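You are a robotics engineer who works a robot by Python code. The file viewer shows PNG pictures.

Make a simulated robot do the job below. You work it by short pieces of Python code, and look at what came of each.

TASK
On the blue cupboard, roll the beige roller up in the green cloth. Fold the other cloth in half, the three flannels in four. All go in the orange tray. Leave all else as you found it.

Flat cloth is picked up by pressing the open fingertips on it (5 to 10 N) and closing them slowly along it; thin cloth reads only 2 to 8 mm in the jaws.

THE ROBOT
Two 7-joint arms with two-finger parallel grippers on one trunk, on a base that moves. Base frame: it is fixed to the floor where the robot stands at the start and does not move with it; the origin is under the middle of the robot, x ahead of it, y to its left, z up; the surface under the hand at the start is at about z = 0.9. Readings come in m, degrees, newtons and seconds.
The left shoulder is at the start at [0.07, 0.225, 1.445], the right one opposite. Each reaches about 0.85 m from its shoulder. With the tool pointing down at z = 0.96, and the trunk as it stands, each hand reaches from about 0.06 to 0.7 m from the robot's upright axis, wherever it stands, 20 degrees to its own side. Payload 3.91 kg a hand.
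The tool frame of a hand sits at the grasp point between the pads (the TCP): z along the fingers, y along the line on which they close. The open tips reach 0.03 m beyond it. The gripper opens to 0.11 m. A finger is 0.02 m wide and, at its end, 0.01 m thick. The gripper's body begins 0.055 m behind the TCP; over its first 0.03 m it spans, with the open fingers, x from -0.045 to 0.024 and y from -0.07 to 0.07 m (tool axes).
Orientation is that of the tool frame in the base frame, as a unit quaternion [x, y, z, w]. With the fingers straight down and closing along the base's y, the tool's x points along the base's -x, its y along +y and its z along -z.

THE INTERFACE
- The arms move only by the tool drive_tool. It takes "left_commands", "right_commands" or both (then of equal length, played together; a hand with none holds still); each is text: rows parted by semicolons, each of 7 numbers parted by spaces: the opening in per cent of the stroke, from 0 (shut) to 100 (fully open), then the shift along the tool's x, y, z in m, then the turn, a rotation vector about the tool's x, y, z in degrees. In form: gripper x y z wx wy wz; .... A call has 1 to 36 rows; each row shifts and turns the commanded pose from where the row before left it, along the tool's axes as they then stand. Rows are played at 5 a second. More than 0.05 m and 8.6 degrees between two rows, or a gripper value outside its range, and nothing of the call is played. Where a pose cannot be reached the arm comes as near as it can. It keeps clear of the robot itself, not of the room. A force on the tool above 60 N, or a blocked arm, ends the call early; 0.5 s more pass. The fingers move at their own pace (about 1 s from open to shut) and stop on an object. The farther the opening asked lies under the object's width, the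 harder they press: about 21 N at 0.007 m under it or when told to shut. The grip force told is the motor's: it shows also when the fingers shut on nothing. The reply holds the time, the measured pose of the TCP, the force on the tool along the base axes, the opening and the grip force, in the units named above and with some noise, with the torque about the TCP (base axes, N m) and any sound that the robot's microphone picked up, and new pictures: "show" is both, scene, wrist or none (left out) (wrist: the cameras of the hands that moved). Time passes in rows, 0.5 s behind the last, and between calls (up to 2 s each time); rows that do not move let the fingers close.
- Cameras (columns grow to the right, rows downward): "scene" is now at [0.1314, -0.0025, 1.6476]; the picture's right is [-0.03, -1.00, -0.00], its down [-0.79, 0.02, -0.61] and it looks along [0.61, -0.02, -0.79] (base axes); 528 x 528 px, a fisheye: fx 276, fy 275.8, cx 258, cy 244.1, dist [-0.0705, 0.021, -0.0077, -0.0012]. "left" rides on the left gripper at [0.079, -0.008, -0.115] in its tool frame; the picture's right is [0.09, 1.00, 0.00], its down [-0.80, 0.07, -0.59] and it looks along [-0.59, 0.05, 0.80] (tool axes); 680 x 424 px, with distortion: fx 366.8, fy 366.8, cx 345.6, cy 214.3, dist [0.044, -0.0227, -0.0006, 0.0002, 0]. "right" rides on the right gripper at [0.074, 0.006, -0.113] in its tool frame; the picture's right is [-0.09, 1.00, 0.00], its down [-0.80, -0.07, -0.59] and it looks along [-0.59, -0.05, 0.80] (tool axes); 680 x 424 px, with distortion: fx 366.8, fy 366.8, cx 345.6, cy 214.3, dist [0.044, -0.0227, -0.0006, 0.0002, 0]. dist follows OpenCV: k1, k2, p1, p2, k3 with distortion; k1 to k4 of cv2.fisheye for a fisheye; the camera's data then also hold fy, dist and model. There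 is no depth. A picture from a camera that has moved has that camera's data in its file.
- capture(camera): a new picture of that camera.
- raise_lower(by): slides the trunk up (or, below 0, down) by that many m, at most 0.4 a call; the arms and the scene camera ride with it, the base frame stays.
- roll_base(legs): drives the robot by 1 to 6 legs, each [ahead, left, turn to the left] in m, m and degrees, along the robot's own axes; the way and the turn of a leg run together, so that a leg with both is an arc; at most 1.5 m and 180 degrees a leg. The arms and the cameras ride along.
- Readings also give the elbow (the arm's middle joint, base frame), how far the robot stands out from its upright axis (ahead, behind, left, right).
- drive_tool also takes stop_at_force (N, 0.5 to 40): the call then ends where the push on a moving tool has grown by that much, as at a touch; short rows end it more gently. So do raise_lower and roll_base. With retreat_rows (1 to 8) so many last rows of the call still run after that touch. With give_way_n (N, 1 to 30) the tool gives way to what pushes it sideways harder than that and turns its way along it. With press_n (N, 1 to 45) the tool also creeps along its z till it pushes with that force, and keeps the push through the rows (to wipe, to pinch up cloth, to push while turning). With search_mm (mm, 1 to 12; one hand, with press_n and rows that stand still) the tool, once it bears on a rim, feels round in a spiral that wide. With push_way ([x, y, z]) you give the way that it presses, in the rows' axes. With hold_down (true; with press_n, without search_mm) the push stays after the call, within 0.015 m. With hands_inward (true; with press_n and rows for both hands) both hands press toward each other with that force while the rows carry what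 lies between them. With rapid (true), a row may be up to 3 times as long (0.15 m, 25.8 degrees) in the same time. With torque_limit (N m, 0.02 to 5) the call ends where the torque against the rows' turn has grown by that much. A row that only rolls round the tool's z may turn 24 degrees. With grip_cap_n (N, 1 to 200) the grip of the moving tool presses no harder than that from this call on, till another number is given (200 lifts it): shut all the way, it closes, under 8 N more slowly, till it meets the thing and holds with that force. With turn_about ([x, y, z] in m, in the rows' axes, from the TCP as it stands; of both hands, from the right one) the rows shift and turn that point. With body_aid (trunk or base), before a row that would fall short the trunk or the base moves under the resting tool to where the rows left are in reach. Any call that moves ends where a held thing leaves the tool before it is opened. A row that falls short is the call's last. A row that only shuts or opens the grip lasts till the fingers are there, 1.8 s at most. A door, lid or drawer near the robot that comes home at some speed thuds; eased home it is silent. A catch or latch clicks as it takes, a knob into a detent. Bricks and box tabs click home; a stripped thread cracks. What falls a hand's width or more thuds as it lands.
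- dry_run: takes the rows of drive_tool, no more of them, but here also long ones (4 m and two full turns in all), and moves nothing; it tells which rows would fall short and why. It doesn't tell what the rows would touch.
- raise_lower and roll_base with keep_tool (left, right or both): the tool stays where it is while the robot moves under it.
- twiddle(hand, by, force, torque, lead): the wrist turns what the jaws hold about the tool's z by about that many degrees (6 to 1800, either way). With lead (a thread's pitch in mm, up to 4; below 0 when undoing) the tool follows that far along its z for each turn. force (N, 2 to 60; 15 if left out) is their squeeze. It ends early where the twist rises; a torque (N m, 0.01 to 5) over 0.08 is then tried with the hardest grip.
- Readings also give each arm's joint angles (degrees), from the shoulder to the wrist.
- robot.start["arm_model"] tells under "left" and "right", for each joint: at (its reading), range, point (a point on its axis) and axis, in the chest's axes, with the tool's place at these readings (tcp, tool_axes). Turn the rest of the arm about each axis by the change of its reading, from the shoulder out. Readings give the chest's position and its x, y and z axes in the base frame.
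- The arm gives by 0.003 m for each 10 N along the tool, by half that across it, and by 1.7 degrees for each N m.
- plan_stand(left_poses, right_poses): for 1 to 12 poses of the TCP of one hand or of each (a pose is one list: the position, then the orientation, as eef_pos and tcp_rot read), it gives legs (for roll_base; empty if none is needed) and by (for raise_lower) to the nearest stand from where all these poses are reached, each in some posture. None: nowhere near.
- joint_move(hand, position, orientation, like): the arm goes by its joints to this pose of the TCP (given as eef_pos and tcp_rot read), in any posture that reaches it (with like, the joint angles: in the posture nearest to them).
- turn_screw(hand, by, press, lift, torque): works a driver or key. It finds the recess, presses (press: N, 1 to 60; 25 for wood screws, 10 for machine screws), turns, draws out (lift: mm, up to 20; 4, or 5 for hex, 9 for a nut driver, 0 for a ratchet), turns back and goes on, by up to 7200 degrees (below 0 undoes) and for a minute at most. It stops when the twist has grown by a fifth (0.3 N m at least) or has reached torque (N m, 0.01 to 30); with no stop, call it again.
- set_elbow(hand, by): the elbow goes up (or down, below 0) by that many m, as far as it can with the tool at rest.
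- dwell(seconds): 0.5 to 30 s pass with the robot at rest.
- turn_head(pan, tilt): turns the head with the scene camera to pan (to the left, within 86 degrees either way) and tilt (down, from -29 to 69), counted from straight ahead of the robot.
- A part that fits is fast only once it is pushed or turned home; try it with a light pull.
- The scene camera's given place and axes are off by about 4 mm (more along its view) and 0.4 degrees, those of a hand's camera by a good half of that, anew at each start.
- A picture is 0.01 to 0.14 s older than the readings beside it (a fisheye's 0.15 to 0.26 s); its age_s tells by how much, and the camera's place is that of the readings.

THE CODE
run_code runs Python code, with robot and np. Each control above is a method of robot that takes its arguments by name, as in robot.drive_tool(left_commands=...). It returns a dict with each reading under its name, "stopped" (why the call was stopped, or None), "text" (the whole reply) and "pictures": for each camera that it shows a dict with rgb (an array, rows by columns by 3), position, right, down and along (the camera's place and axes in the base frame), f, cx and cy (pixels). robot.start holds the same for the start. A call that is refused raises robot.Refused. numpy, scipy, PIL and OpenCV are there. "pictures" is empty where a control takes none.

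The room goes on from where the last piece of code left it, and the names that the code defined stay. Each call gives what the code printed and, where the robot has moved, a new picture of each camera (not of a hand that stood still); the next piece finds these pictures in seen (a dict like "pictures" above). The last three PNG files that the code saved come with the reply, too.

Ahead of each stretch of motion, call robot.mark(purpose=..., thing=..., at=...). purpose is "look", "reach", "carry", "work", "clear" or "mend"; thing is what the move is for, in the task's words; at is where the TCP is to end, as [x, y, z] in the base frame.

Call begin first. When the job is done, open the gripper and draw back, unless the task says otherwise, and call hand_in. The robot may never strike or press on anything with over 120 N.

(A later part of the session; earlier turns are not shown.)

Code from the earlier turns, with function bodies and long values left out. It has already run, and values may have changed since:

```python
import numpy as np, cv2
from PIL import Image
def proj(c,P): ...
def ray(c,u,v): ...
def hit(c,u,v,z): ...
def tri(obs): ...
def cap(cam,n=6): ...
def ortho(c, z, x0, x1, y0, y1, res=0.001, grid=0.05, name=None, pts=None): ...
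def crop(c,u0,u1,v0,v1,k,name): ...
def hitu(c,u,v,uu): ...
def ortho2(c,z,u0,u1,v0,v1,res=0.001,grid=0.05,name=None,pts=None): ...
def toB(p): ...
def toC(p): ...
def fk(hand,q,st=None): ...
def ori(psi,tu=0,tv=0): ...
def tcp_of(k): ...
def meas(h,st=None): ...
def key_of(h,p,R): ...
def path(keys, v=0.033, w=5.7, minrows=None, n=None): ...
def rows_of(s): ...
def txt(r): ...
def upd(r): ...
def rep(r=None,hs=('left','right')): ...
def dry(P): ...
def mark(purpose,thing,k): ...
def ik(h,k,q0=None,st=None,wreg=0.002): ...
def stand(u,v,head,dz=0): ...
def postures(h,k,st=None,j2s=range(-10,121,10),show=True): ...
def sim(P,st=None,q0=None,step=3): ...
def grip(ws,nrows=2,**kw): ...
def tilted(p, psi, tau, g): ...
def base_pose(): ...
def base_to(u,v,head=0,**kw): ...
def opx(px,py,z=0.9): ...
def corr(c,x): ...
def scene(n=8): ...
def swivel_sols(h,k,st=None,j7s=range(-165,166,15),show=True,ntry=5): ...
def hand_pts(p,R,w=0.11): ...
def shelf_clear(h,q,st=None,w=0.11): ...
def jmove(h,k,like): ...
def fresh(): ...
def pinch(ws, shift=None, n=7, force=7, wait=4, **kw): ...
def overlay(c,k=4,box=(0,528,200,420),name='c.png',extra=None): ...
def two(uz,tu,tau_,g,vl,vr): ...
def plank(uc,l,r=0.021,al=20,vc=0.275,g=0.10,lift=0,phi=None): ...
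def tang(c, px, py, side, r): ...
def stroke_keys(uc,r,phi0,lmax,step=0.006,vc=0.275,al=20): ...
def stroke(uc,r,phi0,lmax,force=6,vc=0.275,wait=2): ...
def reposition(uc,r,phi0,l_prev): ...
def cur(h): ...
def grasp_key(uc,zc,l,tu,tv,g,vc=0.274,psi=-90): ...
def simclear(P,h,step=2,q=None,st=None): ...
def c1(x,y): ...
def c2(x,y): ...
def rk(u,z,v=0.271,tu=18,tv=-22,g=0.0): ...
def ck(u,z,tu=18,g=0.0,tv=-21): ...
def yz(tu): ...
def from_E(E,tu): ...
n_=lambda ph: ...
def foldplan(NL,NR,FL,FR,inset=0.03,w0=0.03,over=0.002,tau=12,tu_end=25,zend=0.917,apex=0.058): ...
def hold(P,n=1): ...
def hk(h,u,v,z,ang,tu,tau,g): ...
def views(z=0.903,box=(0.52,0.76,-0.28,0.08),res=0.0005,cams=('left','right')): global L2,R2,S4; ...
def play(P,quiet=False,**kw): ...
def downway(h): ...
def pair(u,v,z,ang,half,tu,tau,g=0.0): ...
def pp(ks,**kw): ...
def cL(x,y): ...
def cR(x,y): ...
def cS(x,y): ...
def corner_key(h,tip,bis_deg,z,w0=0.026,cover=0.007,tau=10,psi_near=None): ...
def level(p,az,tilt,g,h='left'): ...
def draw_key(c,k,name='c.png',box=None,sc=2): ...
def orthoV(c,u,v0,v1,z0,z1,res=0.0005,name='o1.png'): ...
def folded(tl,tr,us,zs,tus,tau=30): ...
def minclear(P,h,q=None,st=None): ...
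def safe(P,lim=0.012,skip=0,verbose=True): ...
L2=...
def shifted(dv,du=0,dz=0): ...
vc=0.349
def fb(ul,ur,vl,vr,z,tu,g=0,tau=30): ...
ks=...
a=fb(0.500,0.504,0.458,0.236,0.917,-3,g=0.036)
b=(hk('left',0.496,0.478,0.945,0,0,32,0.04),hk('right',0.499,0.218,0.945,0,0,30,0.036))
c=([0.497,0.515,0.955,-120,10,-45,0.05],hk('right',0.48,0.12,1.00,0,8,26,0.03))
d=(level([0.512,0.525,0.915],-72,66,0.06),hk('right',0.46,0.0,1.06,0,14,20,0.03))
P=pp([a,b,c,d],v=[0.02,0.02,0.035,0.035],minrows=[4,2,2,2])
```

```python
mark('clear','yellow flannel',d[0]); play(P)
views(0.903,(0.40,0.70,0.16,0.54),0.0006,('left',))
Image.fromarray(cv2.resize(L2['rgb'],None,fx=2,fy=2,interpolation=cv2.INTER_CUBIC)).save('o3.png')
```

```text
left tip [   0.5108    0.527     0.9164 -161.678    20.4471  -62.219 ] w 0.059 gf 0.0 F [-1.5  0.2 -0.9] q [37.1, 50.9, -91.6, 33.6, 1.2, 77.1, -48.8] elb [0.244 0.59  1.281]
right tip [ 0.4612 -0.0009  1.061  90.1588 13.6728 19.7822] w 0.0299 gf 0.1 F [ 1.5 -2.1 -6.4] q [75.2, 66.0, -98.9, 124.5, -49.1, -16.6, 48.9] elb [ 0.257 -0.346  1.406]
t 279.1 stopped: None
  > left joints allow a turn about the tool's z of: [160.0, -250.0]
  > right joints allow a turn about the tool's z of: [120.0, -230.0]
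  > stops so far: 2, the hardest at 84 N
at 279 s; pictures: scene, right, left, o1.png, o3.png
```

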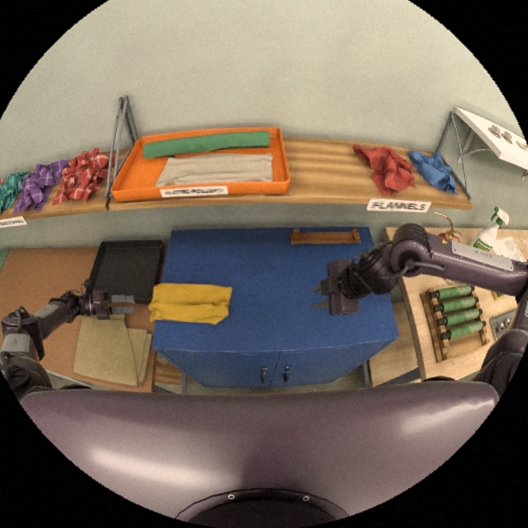

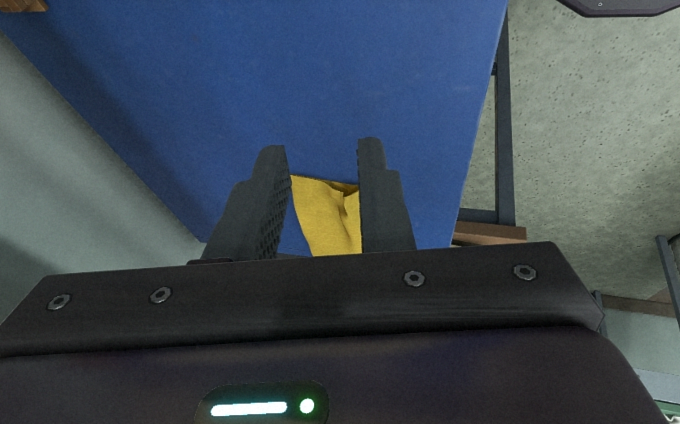

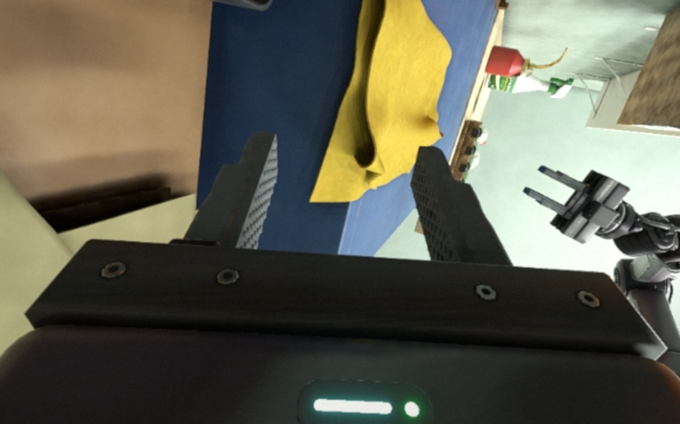

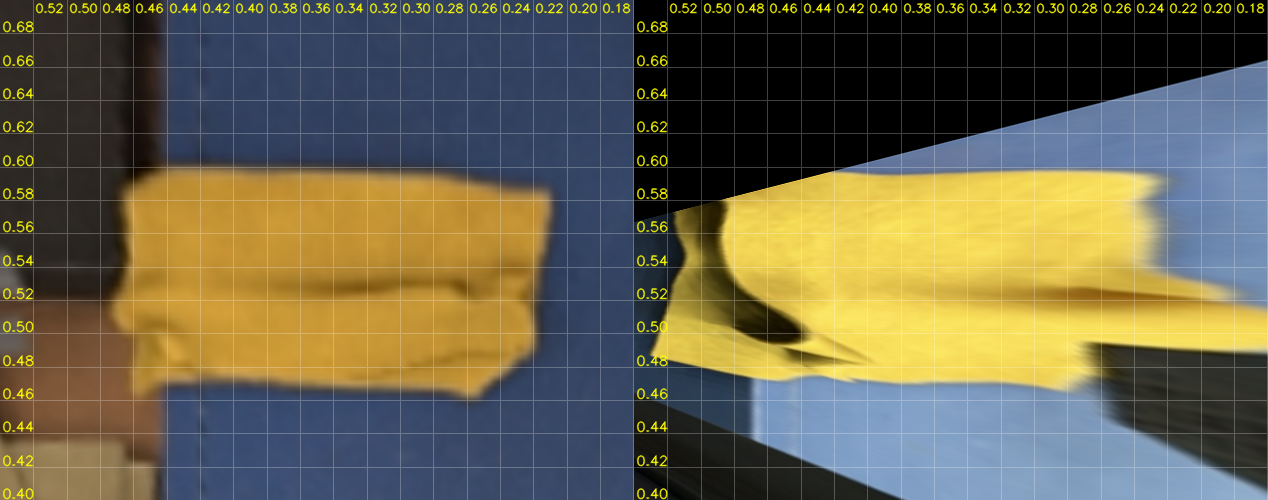

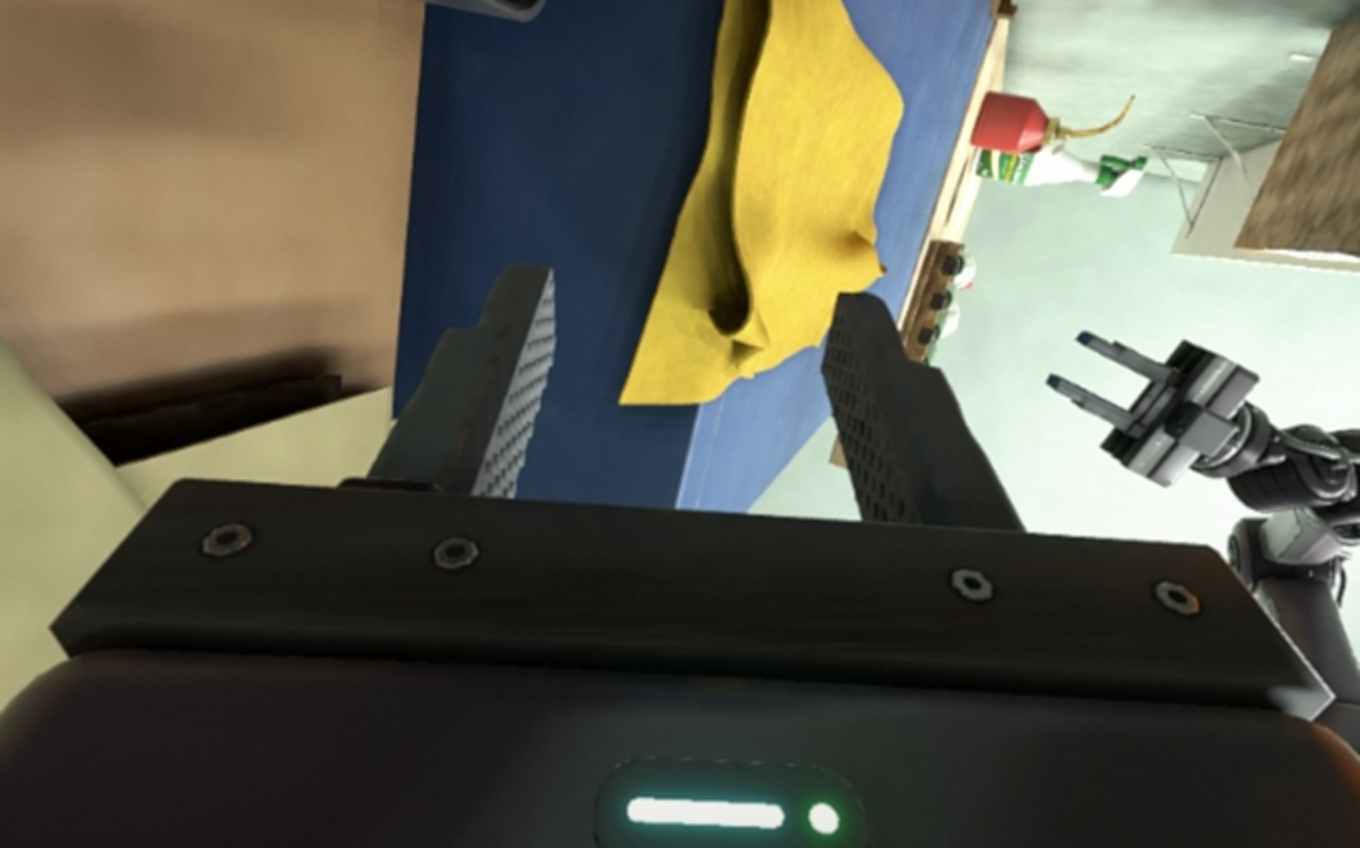

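```python
L2=cap('left',8); R2=cap('right',8); S4=scene(12)
crop(L2,290,470,0,220,5,'o1.png'); crop(R2,270,380,150,270,8,'o2.png'); crop(S4,140,245,272,335,12,'o3.png');
```

```text
at 279 s; pictures: o1.png, o2.png, o3.png
```

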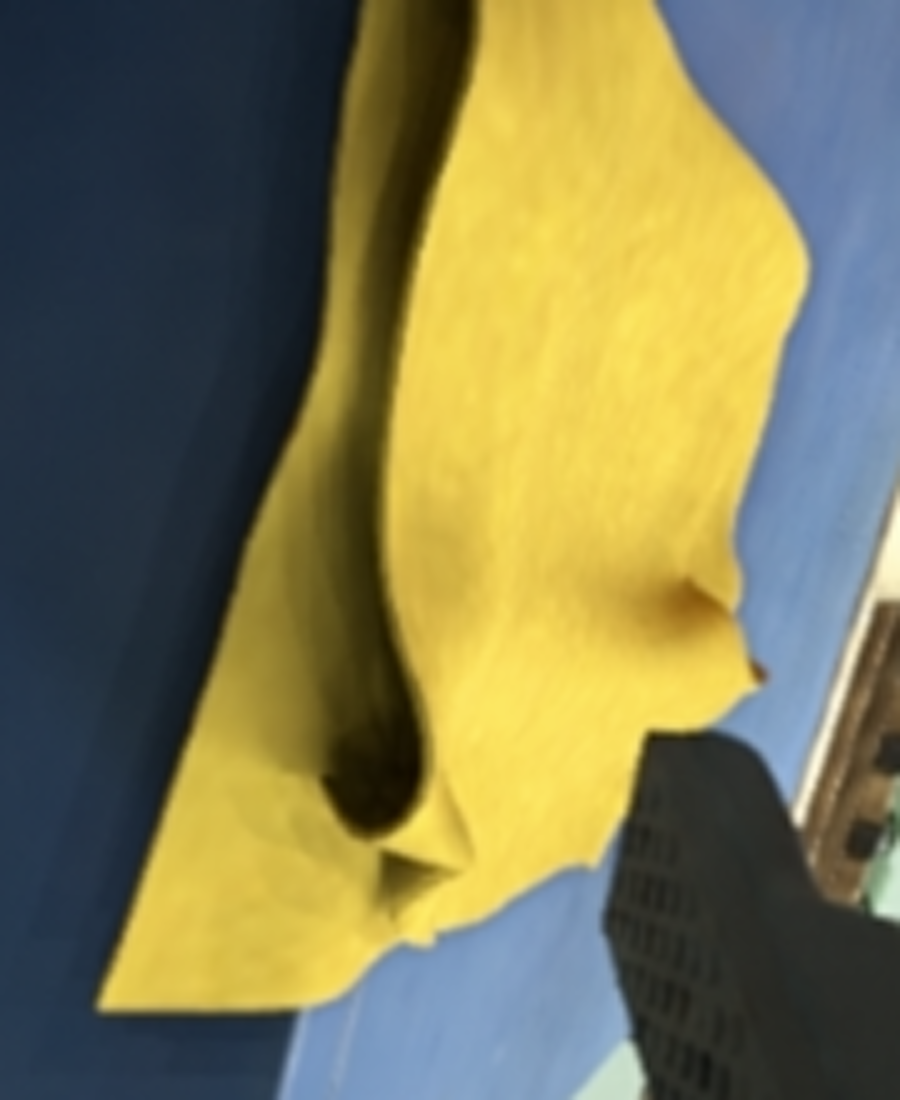

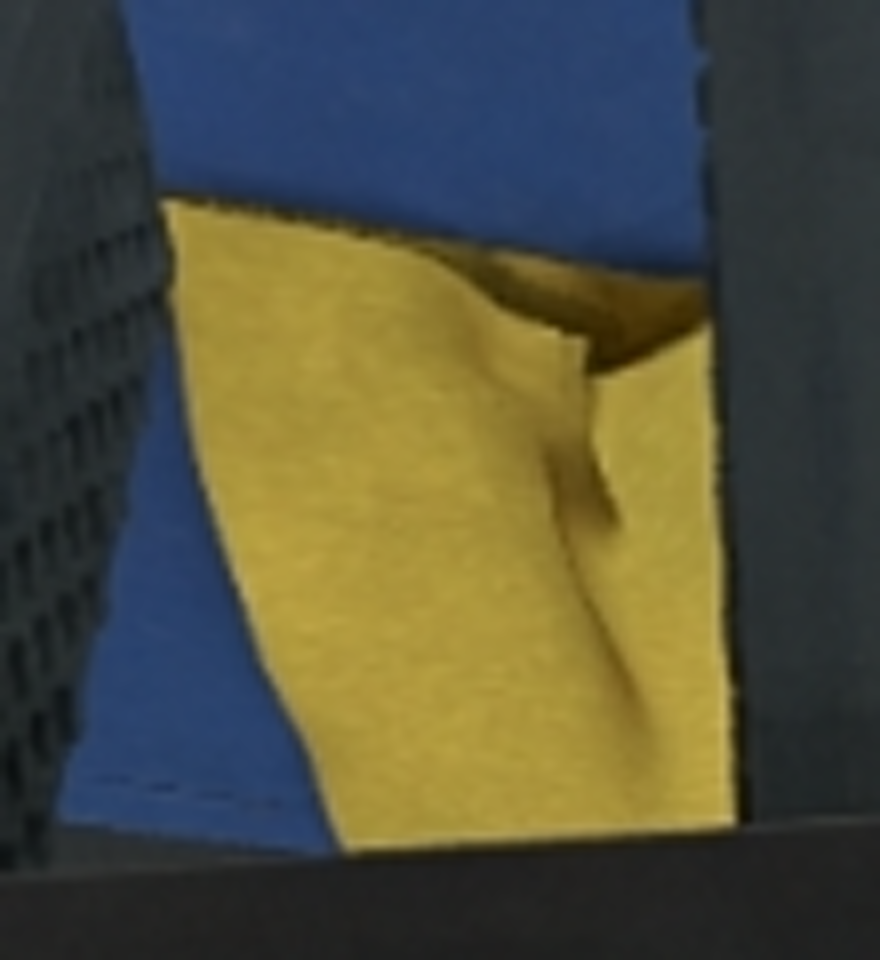

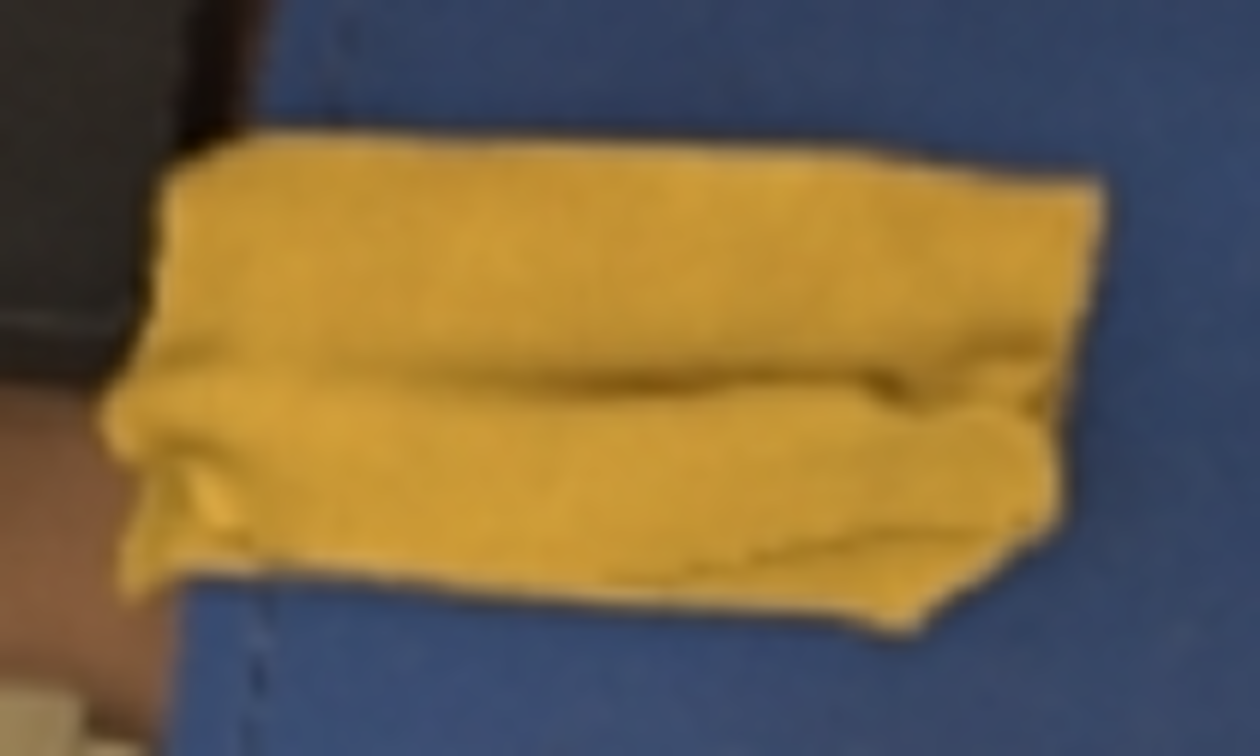

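```python
kG=level([0.534,0.4535,0.899],-75,70,0.06)
P=path({'left':[kG]},v=0.02)
if safe(P):
    mark('reach','yellow flannel',kG); play(P)
    L2=cap('left',4); kk=cur('left'); kk[6]=0; draw_key(L2,kk,'o1.png',(200,500,0,260),4)
```

```text
left min clearance 0.211 at 8/9 ikerr 0.00 qend [ 38.  37. -91.  22.   1.  81. -49.]
4 rows: every row is in reach
left tip [   0.5346    0.4533    0.8988 -164.9881   18.3197  -67.5652] w 0.059 gf 0.1 F [-0.9 -0.6 -2. ] q [37.2, 39.4, -91.0, 25.4, 1.8, 79.1, -49.1] elb [0.269 0.546 1.25 ]
t 280.4 stopped: None
  > left joints allow a turn about the tool's z of: [140.0, -240.0]
  > stops so far: 2, the hardest at 84 N
at 280 s; pictures: scene, left, o1.png
```

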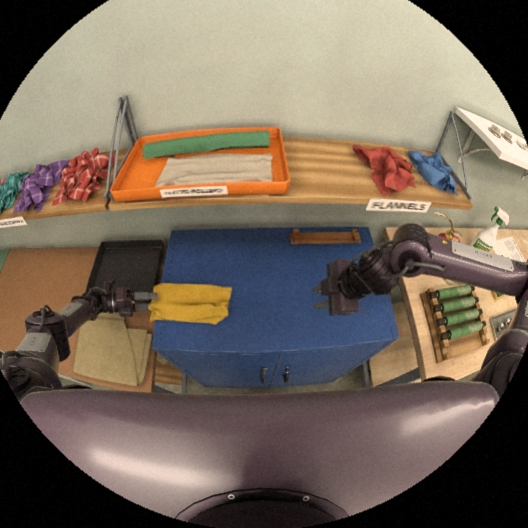

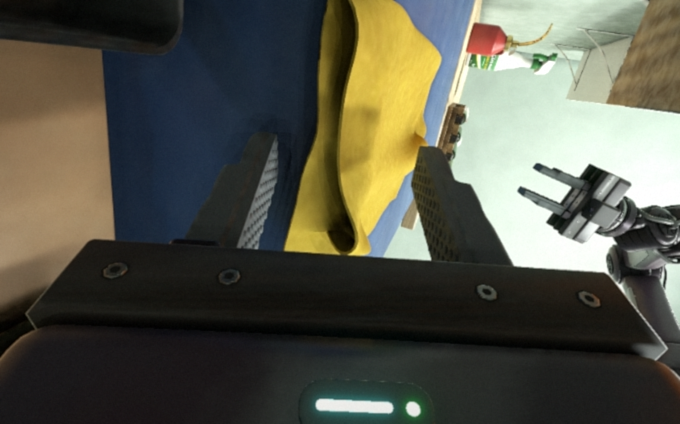

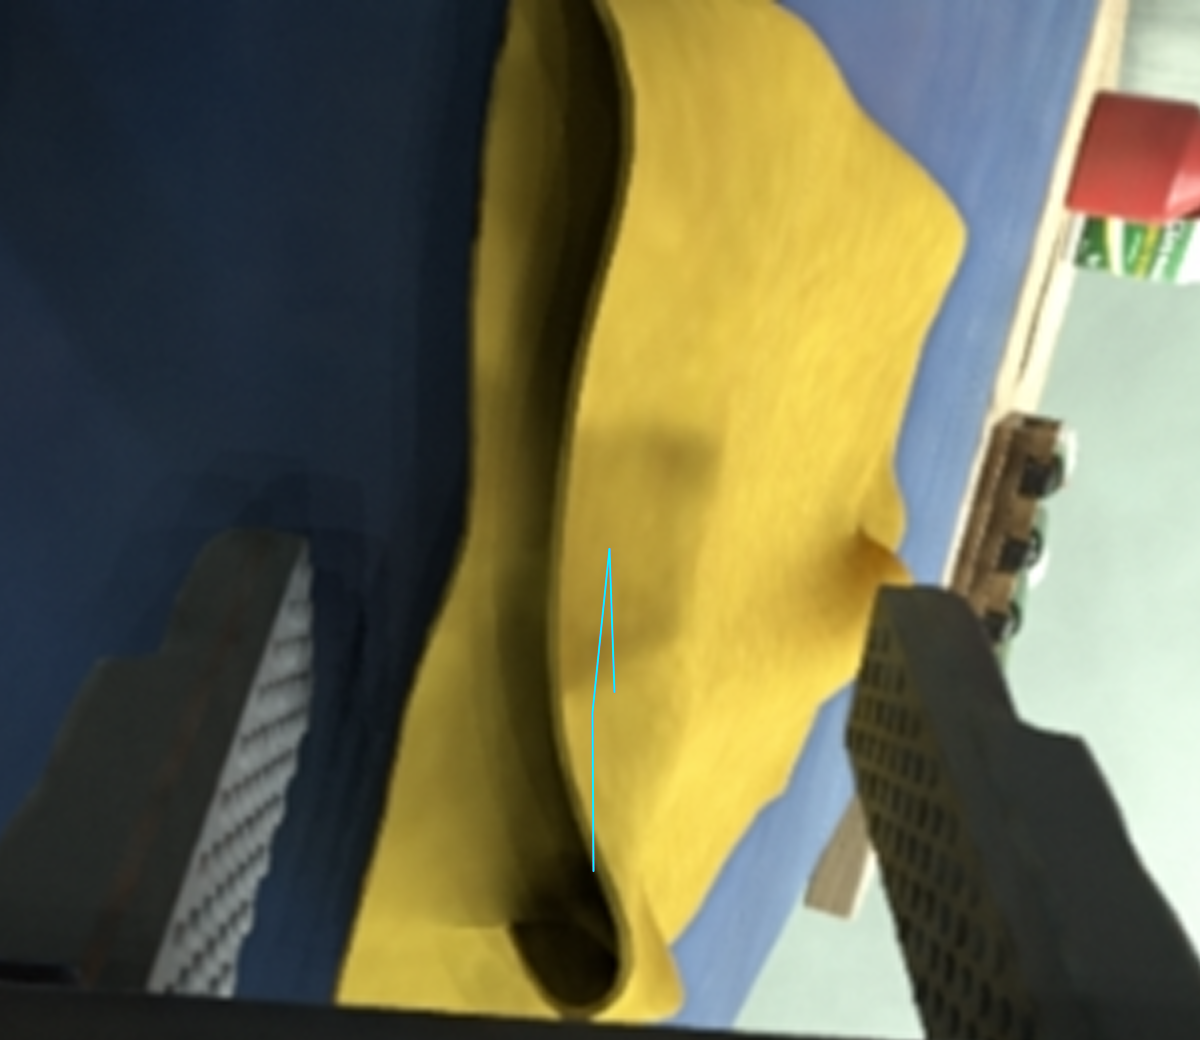

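```python
Lnow=L2
# earlier left picture: rebuild its camera from stored copy if present
try:
    print(Lprev['position'])
except Exception as e: print('no Lprev')
S4=scene(10)
for (px,py) in [(317,132.5),(317,110),(310,155),(338,130),(339,160)]:
    print((px,py),[toC(hit(Lnow,px,py,z)).round(3).tolist() for z in (0.895,0.888,0.882)])
print(toC(Lnow['position']))
for (px,py) in [(140+160/12,272+280/12),(140+135/12,272+355/12),(140+165/12,272+200/12)]:
    print('S',[toC(hit(S4,px,py,z)).round(3).tolist() for z in (0.895,0.888,0.882)])
```

```text
no Lprev
(317, 132.5) [[0.548, 0.487, 0.895], [0.545, 0.469, 0.888], [0.542, 0.453, 0.882]]
(317, 110) [[0.556, 0.49, 0.895], [0.554, 0.472, 0.888], [0.552, 0.456, 0.882]]
(310, 155) [[0.541, 0.491, 0.895], [0.536, 0.473, 0.888], [0.532, 0.457, 0.882]]
(338, 130) [[0.547, 0.464, 0.895], [0.543, 0.442, 0.888], [0.54, 0.423, 0.882]]
(339, 160) [[0.533, 0.456, 0.895], [0.527, 0.433, 0.888], [0.522, 0.413, 0.882]]
[0.5711 0.606  0.9403]
S [[0.556, 0.463, 0.895], [0.56, 0.466, 0.888], [0.563, 0.469, 0.882]]
S [[0.534, 0.467, 0.895], [0.537, 0.47, 0.888], [0.54, 0.473, 0.882]]
S [[0.581, 0.466, 0.895], [0.585, 0.469, 0.888], [0.588, 0.471, 0.882]]
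at 280 s; pictures: none, as the robot has not moved
```

```python
k1=level([0.535,0.4515,0.900],-75,70,0.035)
k2=level([0.535,0.4505,0.902],-75,70,0.012)
k3=level([0.535,0.449,0.904],-75,70,0.0)
P=path({'left':[k1,k2,k3]},minrows=[2,2,2]); P['left']=np.vstack([P['left'],P['left'][-1:],P['left'][-1:]])
mark('work','yellow flannel',k3); play(P)
k4=level([0.535,0.444,0.925],-76,64,0.0)
k5=[0.535,0.425,0.96,-168,15,-48,0]
P=path({'left':[k4,k5]},v=[0.014,0.02])
if safe(P): play(P)
L2=cap('left',4); Image.fromarray(cv2.resize(L2['rgb'],None,fx=2,fy=2,interpolation=cv2.INTER_CUBIC)).save('o3.png')
S4=scene(10); crop(S4,110,255,255,345,9,'o1.png');
```

```text
left tip [   0.5354    0.4514    0.9032 -165.0157   17.9253  -67.4513] w 0.0111 gf 20.8 F [-3.   0.  -4.6] q [38.0, 41.4, -91.8, 29.2, 1.6, 77.4, -48.7] elb [0.268 0.554 1.257]
t 282.1 stopped: None
  > left joints allow a turn about the tool's z of: [150.0, -250.0]
  > stops so far: 2, the hardest at 84 N
left min clearance 0.118 at 10/11 ikerr 0.00 qend [  62.   64. -108.   76.  -14.   39.  -54.]
5 rows: every row is in reach
left tip [   0.5347    0.4226    0.9612 -168.1878   14.9604  -48.2872] w 0.0105 gf 21.0 F [-0.4 -1.5 -2.7] q [62.9, 64.5, -110.0, 77.5, -12.9, 39.2, -53.4] elb [0.248 0.633 1.372]
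t 283.7 stopped: None
  > left joints allow a turn about the tool's z of: [140.0, -270.0]
  > stops so far: 2, the hardest at 84 N
at 284 s; pictures: scene, left, o3.png, o1.png
```

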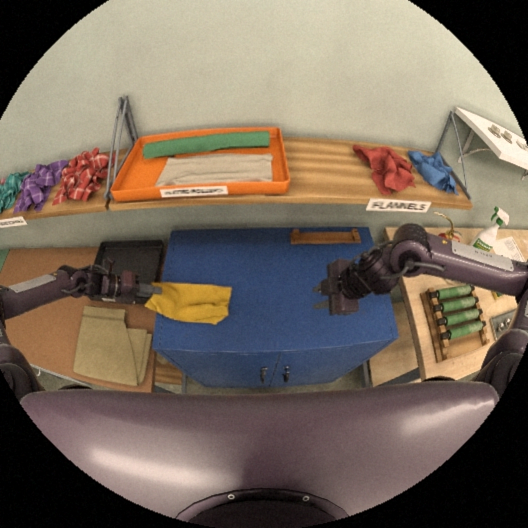

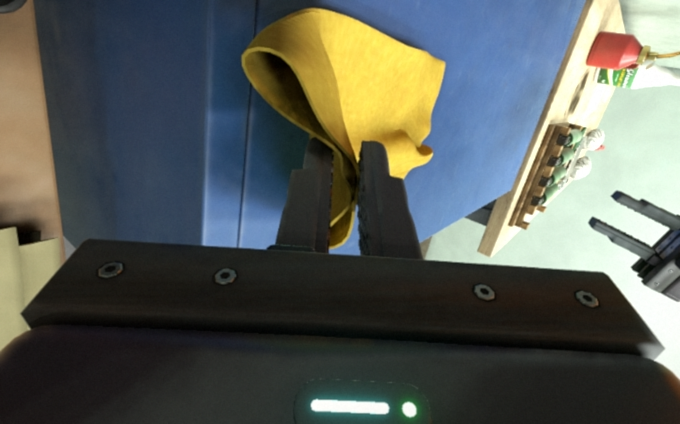

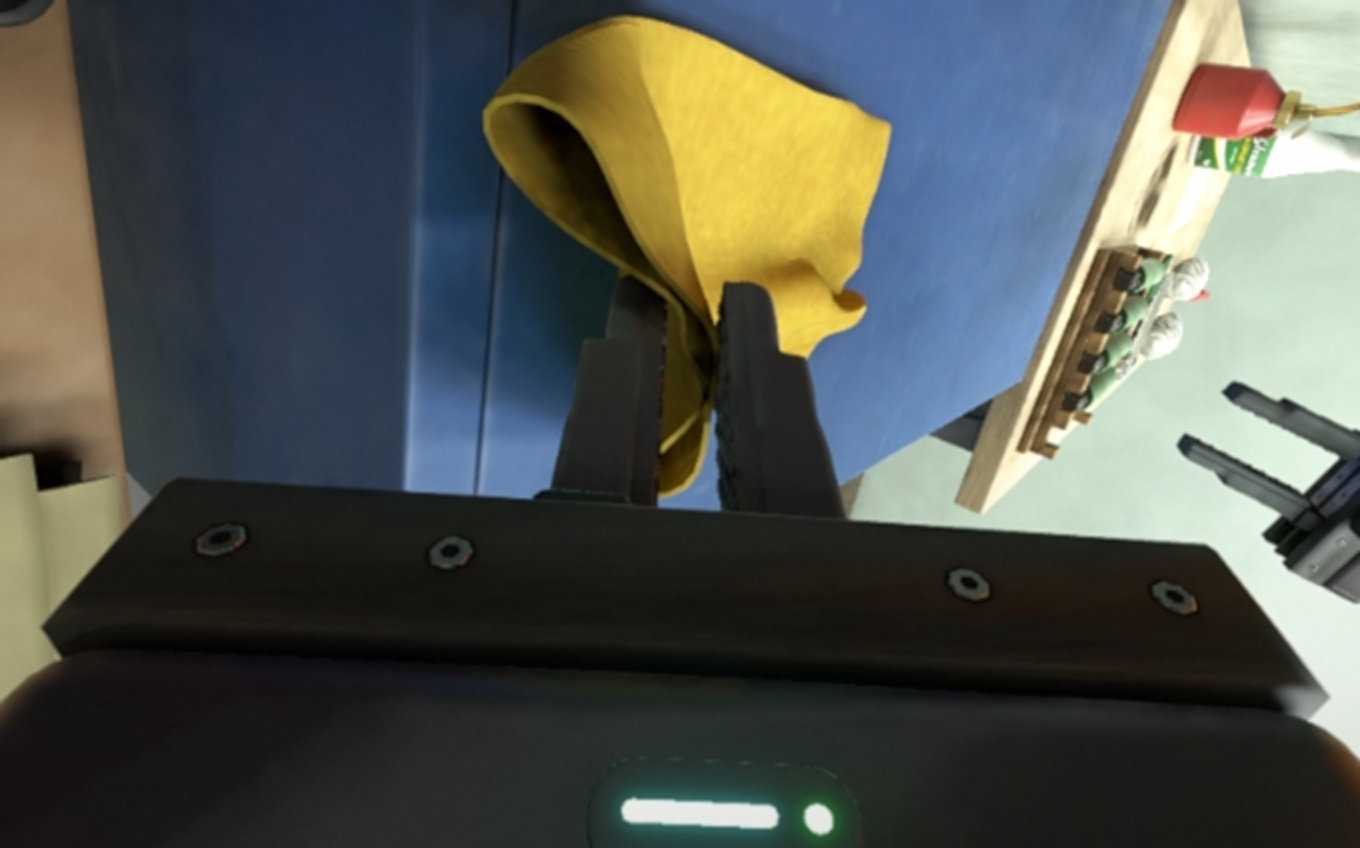

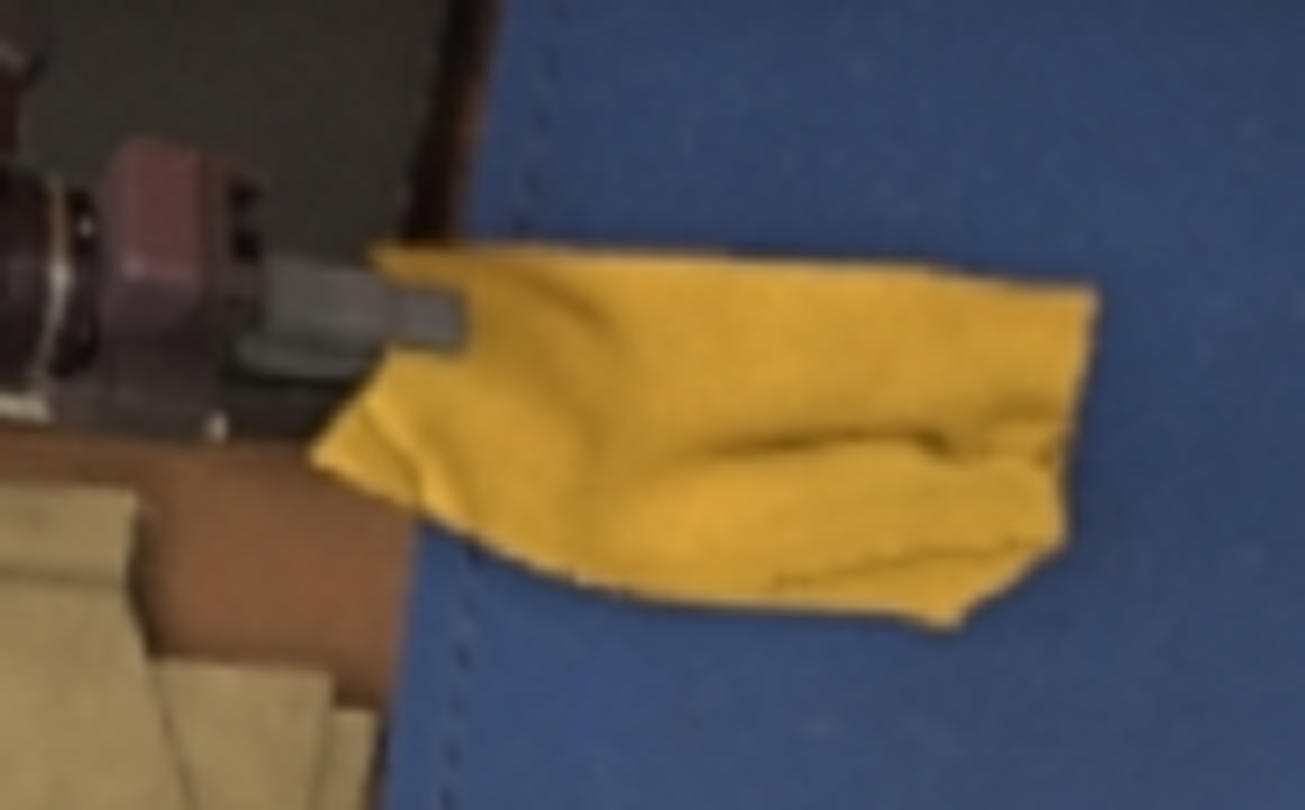

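```python
def chk(h,ks,st=None):
    q=None
    for k in ks:
        q,e=ik(h,k,q,st); print(np.round(k,3),q.round(0),round(e,2),'clr',round(shelf_clear(h,q,st,k[6]),3),fk(h,q,st)[2][[3,4]].round(2).tolist())
    return q
for tvf in (25,35,45):
    ks=[[0.535,0.385,0.99,-172,17,-30,0],[0.535,0.335,1.0,-178,19,-8,0],[0.535,0.285,0.987,-180,20,tvf*0.5,0],[0.535,0.252,0.957,-180,20,tvf*0.85,0],[0.535,0.24,0.925,-180,20,tvf,0]]
    chk('left',ks)
    kr=[0.46,-0.2,1.10,95,14,16,0.03]; c0=cur('right')
    P=path({'left':ks,'right':[c0+(np.array(kr)-c0)*f for f in (0.35,0.65,0.85,0.96,1)]},v=0.025); safe(P)
```

```text
[   0.535    0.385    0.99  -172.      17.     -30.       0.   ] [  73.   67. -110.   98.  -26.    8.  -55.] 0.0 clr 0.078 [[0.25, 0.64, 1.4], [0.45, 0.52, 1.24]]
[   0.535    0.335    1.    -178.      19.      -8.       0.   ] [  80.   53. -111.  107.  -44.  -23.  -43.] 0.0 clr 0.054 [[0.31, 0.6, 1.4], [0.46, 0.4, 1.27]]
[   0.535    0.285    0.987 -180.      20.      12.5      0.   ] [  79.   25. -112.   96.  -70.  -35.  -18.] 0.0 clr 0.054 [[0.4, 0.48, 1.39], [0.48, 0.24, 1.26]]
[   0.535    0.252    0.957 -180.      20.      21.25     0.   ] [  74.    8. -114.   80.  -78.  -36.  -12.] 0.0 clr 0.054 [[0.41, 0.4, 1.36], [0.48, 0.16, 1.22]]
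[   0.535    0.24     0.925 -180.      20.      25.       0.   ] [  70.    1. -116.   68.  -78.  -36.  -13.] 0.0 clr 0.07 [[0.4, 0.36, 1.33], [0.48, 0.13, 1.18]]
left min clearance 0.051 at 25/31 ikerr 0.00 qend [  69.    1. -115.   68.  -78.  -37.  -13.]
right min clearance 0.093 at 30/31 ikerr 0.00 qend [ 81.  93. -96. 117. -57.   3.  19.]
15 rows: every row is in reach
[   0.535    0.385    0.99  -172.      17.     -30.       0.   ] [  73.   67. -110.   98.  -26.    8.  -55.] 0.0 clr 0.078 [[0.25, 0.64, 1.4], [0.45, 0.52, 1.24]]
[   0.535    0.335    1.    -178.      19.      -8.       0.   ] [  80.   53. -111.  107.  -44.  -23.  -43.] 0.0 clr 0.054 [[0.31, 0.6, 1.4], [0.46, 0.4, 1.27]]
[   0.535    0.285    0.987 -180.      20.      17.5      0.   ] [  80.   19. -114.   92.  -76.  -35.  -13.] 0.0 clr 0.053 [[0.4, 0.45, 1.38], [0.48, 0.21, 1.26]]
[   0.535    0.252    0.957 -180.      20.      29.75     0.   ] [  75.   -2. -120.   70.  -84.  -31.   -7.] 0.0 clr 0.062 [[0.41, 0.34, 1.36], [0.48, 0.11, 1.2]]
[   0.535    0.24     0.925 -180.      20.      35.       0.   ] [  68.  -12. -124.   53.  -84.  -30.  -11.] 0.0 clr 0.086 [[0.39, 0.3, 1.32], [0.48, 0.08, 1.16]]
left min clearance 0.050 at 26/33 ikerr 0.00 qend [  68.  -12. -125.   53.  -83.  -30.  -10.]
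right min clearance 0.093 at 32/33 ikerr 0.00 qend [ 81.  93. -96. 117. -57.   3.  19.]
16 rows: every row is in reach
[   0.535    0.385    0.99  -172.      17.     -30.       0.   ] [  73.   67. -110.   98.  -26.    8.  -55.] 0.0 clr 0.078 [[0.25, 0.64, 1.4], [0.45, 0.52, 1.24]]
[   0.535    0.335    1.    -178.      19.      -8.       0.   ] [  80.   53. -111.  107.  -44.  -23.  -43.] 0.0 clr 0.054 [[0.31, 0.6, 1.4], [0.46, 0.4, 1.27]]
[   0.535    0.285    0.987 -180.      20.      22.5      0.   ] [  80.   13. -116.   88.  -81.  -33.   -9.] 0.0 clr 0.052 [[0.41, 0.42, 1.38], [0.48, 0.18, 1.25]]
[   0.535    0.252    0.957 -180.      20.      38.25     0.   ] [  77.  -15. -135.   60.  -84.  -17.   -3.] 0.0 clr 0.085 [[0.4, 0.28, 1.37], [0.46, 0.07, 1.18]]
[   0.535    0.24     0.925 -180.      20.      45.       0.   ] [  66.  -23. -140.   40.  -84.  -18.  -11.] 1.04 clr 0.111 [[0.36, 0.24, 1.32], [0.46, 0.05, 1.13]]
left min clearance 0.050 at 26/35 ikerr 1.04 qend [  66.  -23. -140.   40.  -84.  -18.  -11.]
right min clearance 0.093 at 34/35 ikerr 0.00 qend [ 81.  93. -96. 117. -57.   3.  19.]
17 rows: left hand would fall short: row 17 (row 17: the arm would meet the robot's body; short by 0.024 m and 4.0 degrees; another posture of the arm reaches the last pose; with body_aid the robot looks for a place from which the rows are in reach)
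NOT SAFE - not played
at 284 s; pictures: scene
```

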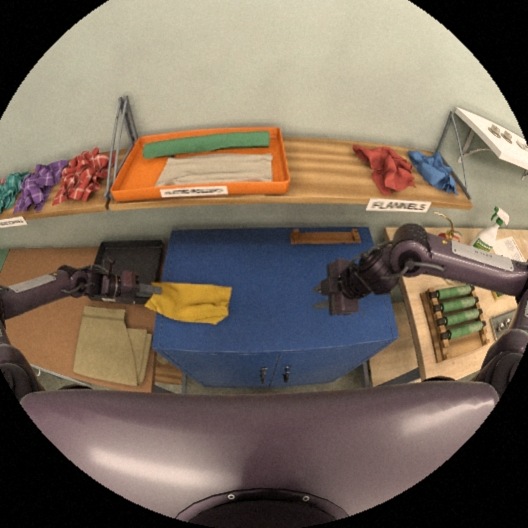

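```python
ks=[[0.534,0.385,0.99,-172,15,-30,0],[0.532,0.335,1.0,-178,15,-8,0],[0.530,0.285,0.987,-180,15,17,0],[0.528,0.252,0.955,-180,15,29,0]]
kr=[0.46,-0.2,1.10,95,14,16,0.03]; c0=cur('right')
P=path({'left':ks,'right':[c0+(np.array(kr)-c0)*f for f in (0.35,0.68,0.9,1)]},v=0.025)
if safe(P):
    mark('work','yellow flannel',ks[-1]); play(P)
views(0.905,(0.42,0.66,0.14,0.44),0.0005,('left',))
Image.fromarray(cv2.resize(L2['rgb'],None,fx=2,fy=2,interpolation=cv2.INTER_CUBIC)).save('o3.png')
```

```text
left min clearance 0.041 at 25/29 ikerr 0.00 qend [  75.   -1. -119.   69.  -84.  -26.  -10.]
right min clearance 0.093 at 28/29 ikerr 0.00 qend [ 81.  93. -96. 117. -57.   3.  19.]
14 rows: every row is in reach
left tip [   0.5279    0.2516    0.9547 -179.9096   14.896    29.2685] w 0.0031 gf 6.0 F [ 0.7 -1.4  1.2] q [80.7, -4.9, -128.3, 72.4, -78.8, -17.4, -5.1] elb [0.414 0.33  1.384]
right tip [ 0.4589 -0.2006  1.1004 94.68   14.2979 15.9216] w 0.0299 gf 0.0 F [ 2.6 -3.7 -5.7] q [78.4, 93.7, -92.8, 119.2, -57.2, 2.1, 19.4] elb [ 0.124 -0.38   1.444]
t 287.1 stopped: None
  > left joints allow a turn about the tool's z of: [170.0, -180.0]
  > right joints allow a turn about the tool's z of: [150.0, -190.0]
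  > stops so far: 2, the hardest at 84 N
at 287 s; pictures: scene, right, left, o1.png, o3.png
```

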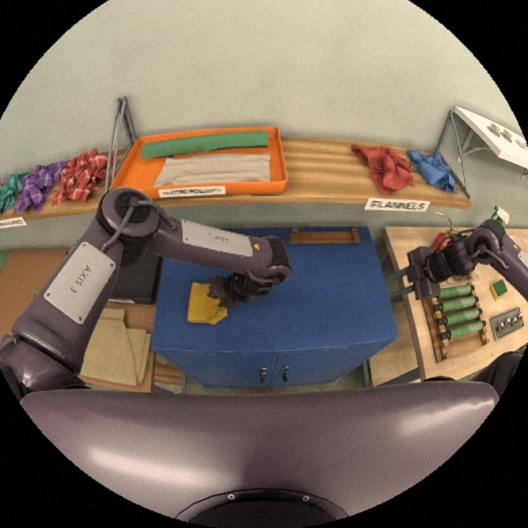

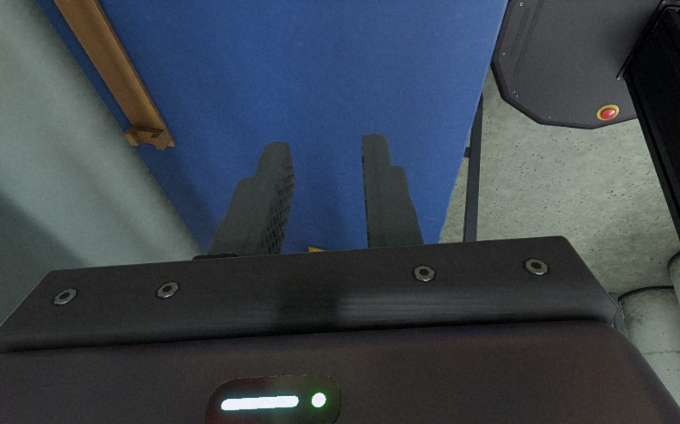

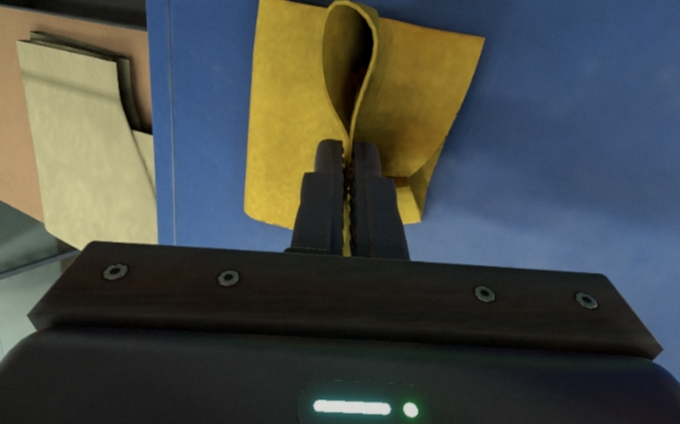

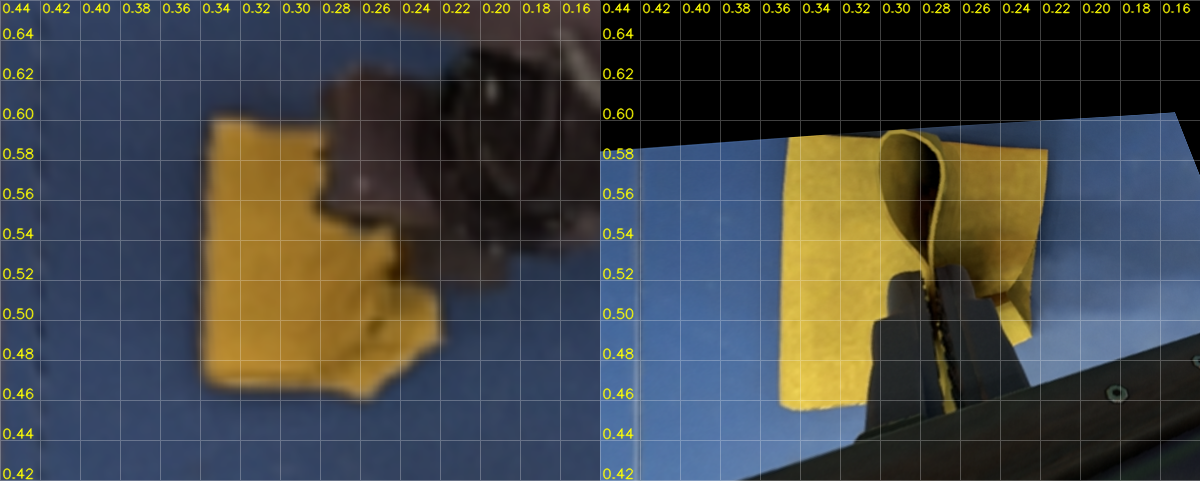

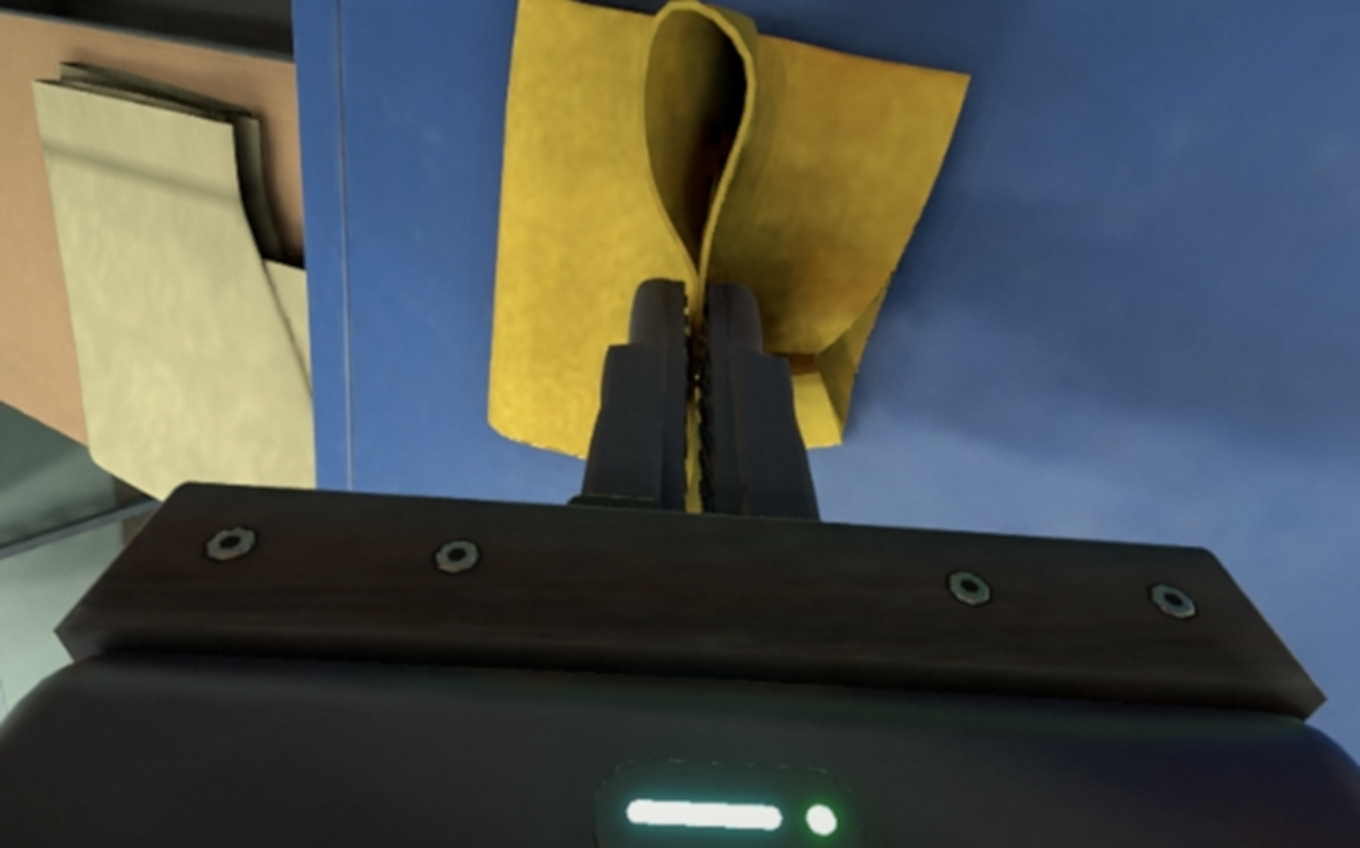

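```python
ks=[[0.529,0.240,0.934,-180,15,30,0],[0.529,0.237,0.922,-180,15,30,0]]
P=path({'left':ks},v=0.013)
if safe(P):
    mark('work','yellow flannel',ks[-1]); play(P,quiet=True)
    ks=[[0.529,0.233,0.924,-180,15,30,0.026],[0.524,0.212,0.955,-180,15,26,0.03],[0.52,0.25,0.995,-180,18,10,0.04],[0.52,0.315,0.985,-180,20,0,0.045]]
    P=path({'left':ks},v=[0.02,0.02,0.03,0.03],minrows=[3,2,2,2])
    if safe(P):
        mark('clear','yellow flannel',ks[-1]); play(P)
views(0.908,(0.42,0.66,0.14,0.44),0.0004,('left',))
Image.fromarray(cv2.resize(L2['rgb'],None,fx=2,fy=2,interpolation=cv2.INTER_CUBIC)).save('o3.png')
```

```text
left min clearance 0.060 at 0/7 ikerr 0.00 qend [  75.  -10. -131.   61.  -76.  -17.   -9.]
3 rows: every row is in reach
left min clearance 0.061 at 12/23 ikerr 0.00 qend [  93.   37. -131.  108.  -43.  -27.  -27.]
11 rows: every row is in reach
left tip [   0.5189    0.3161    0.9854 -180.1177   19.7483    0.1339] w 0.0451 gf 0.1 F [-2.6 -1.8  0.7] q [87.9, 40.6, -124.5, 108.2, -46.2, -30.0, -29.3] elb [0.359 0.553 1.426]
t 292.0 stopped: None
  > left joints allow a turn about the tool's z of: [150.0, -220.0]
  > stops so far: 2, the hardest at 84 N
at 292 s; pictures: scene, left, o1.png, o3.png
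```

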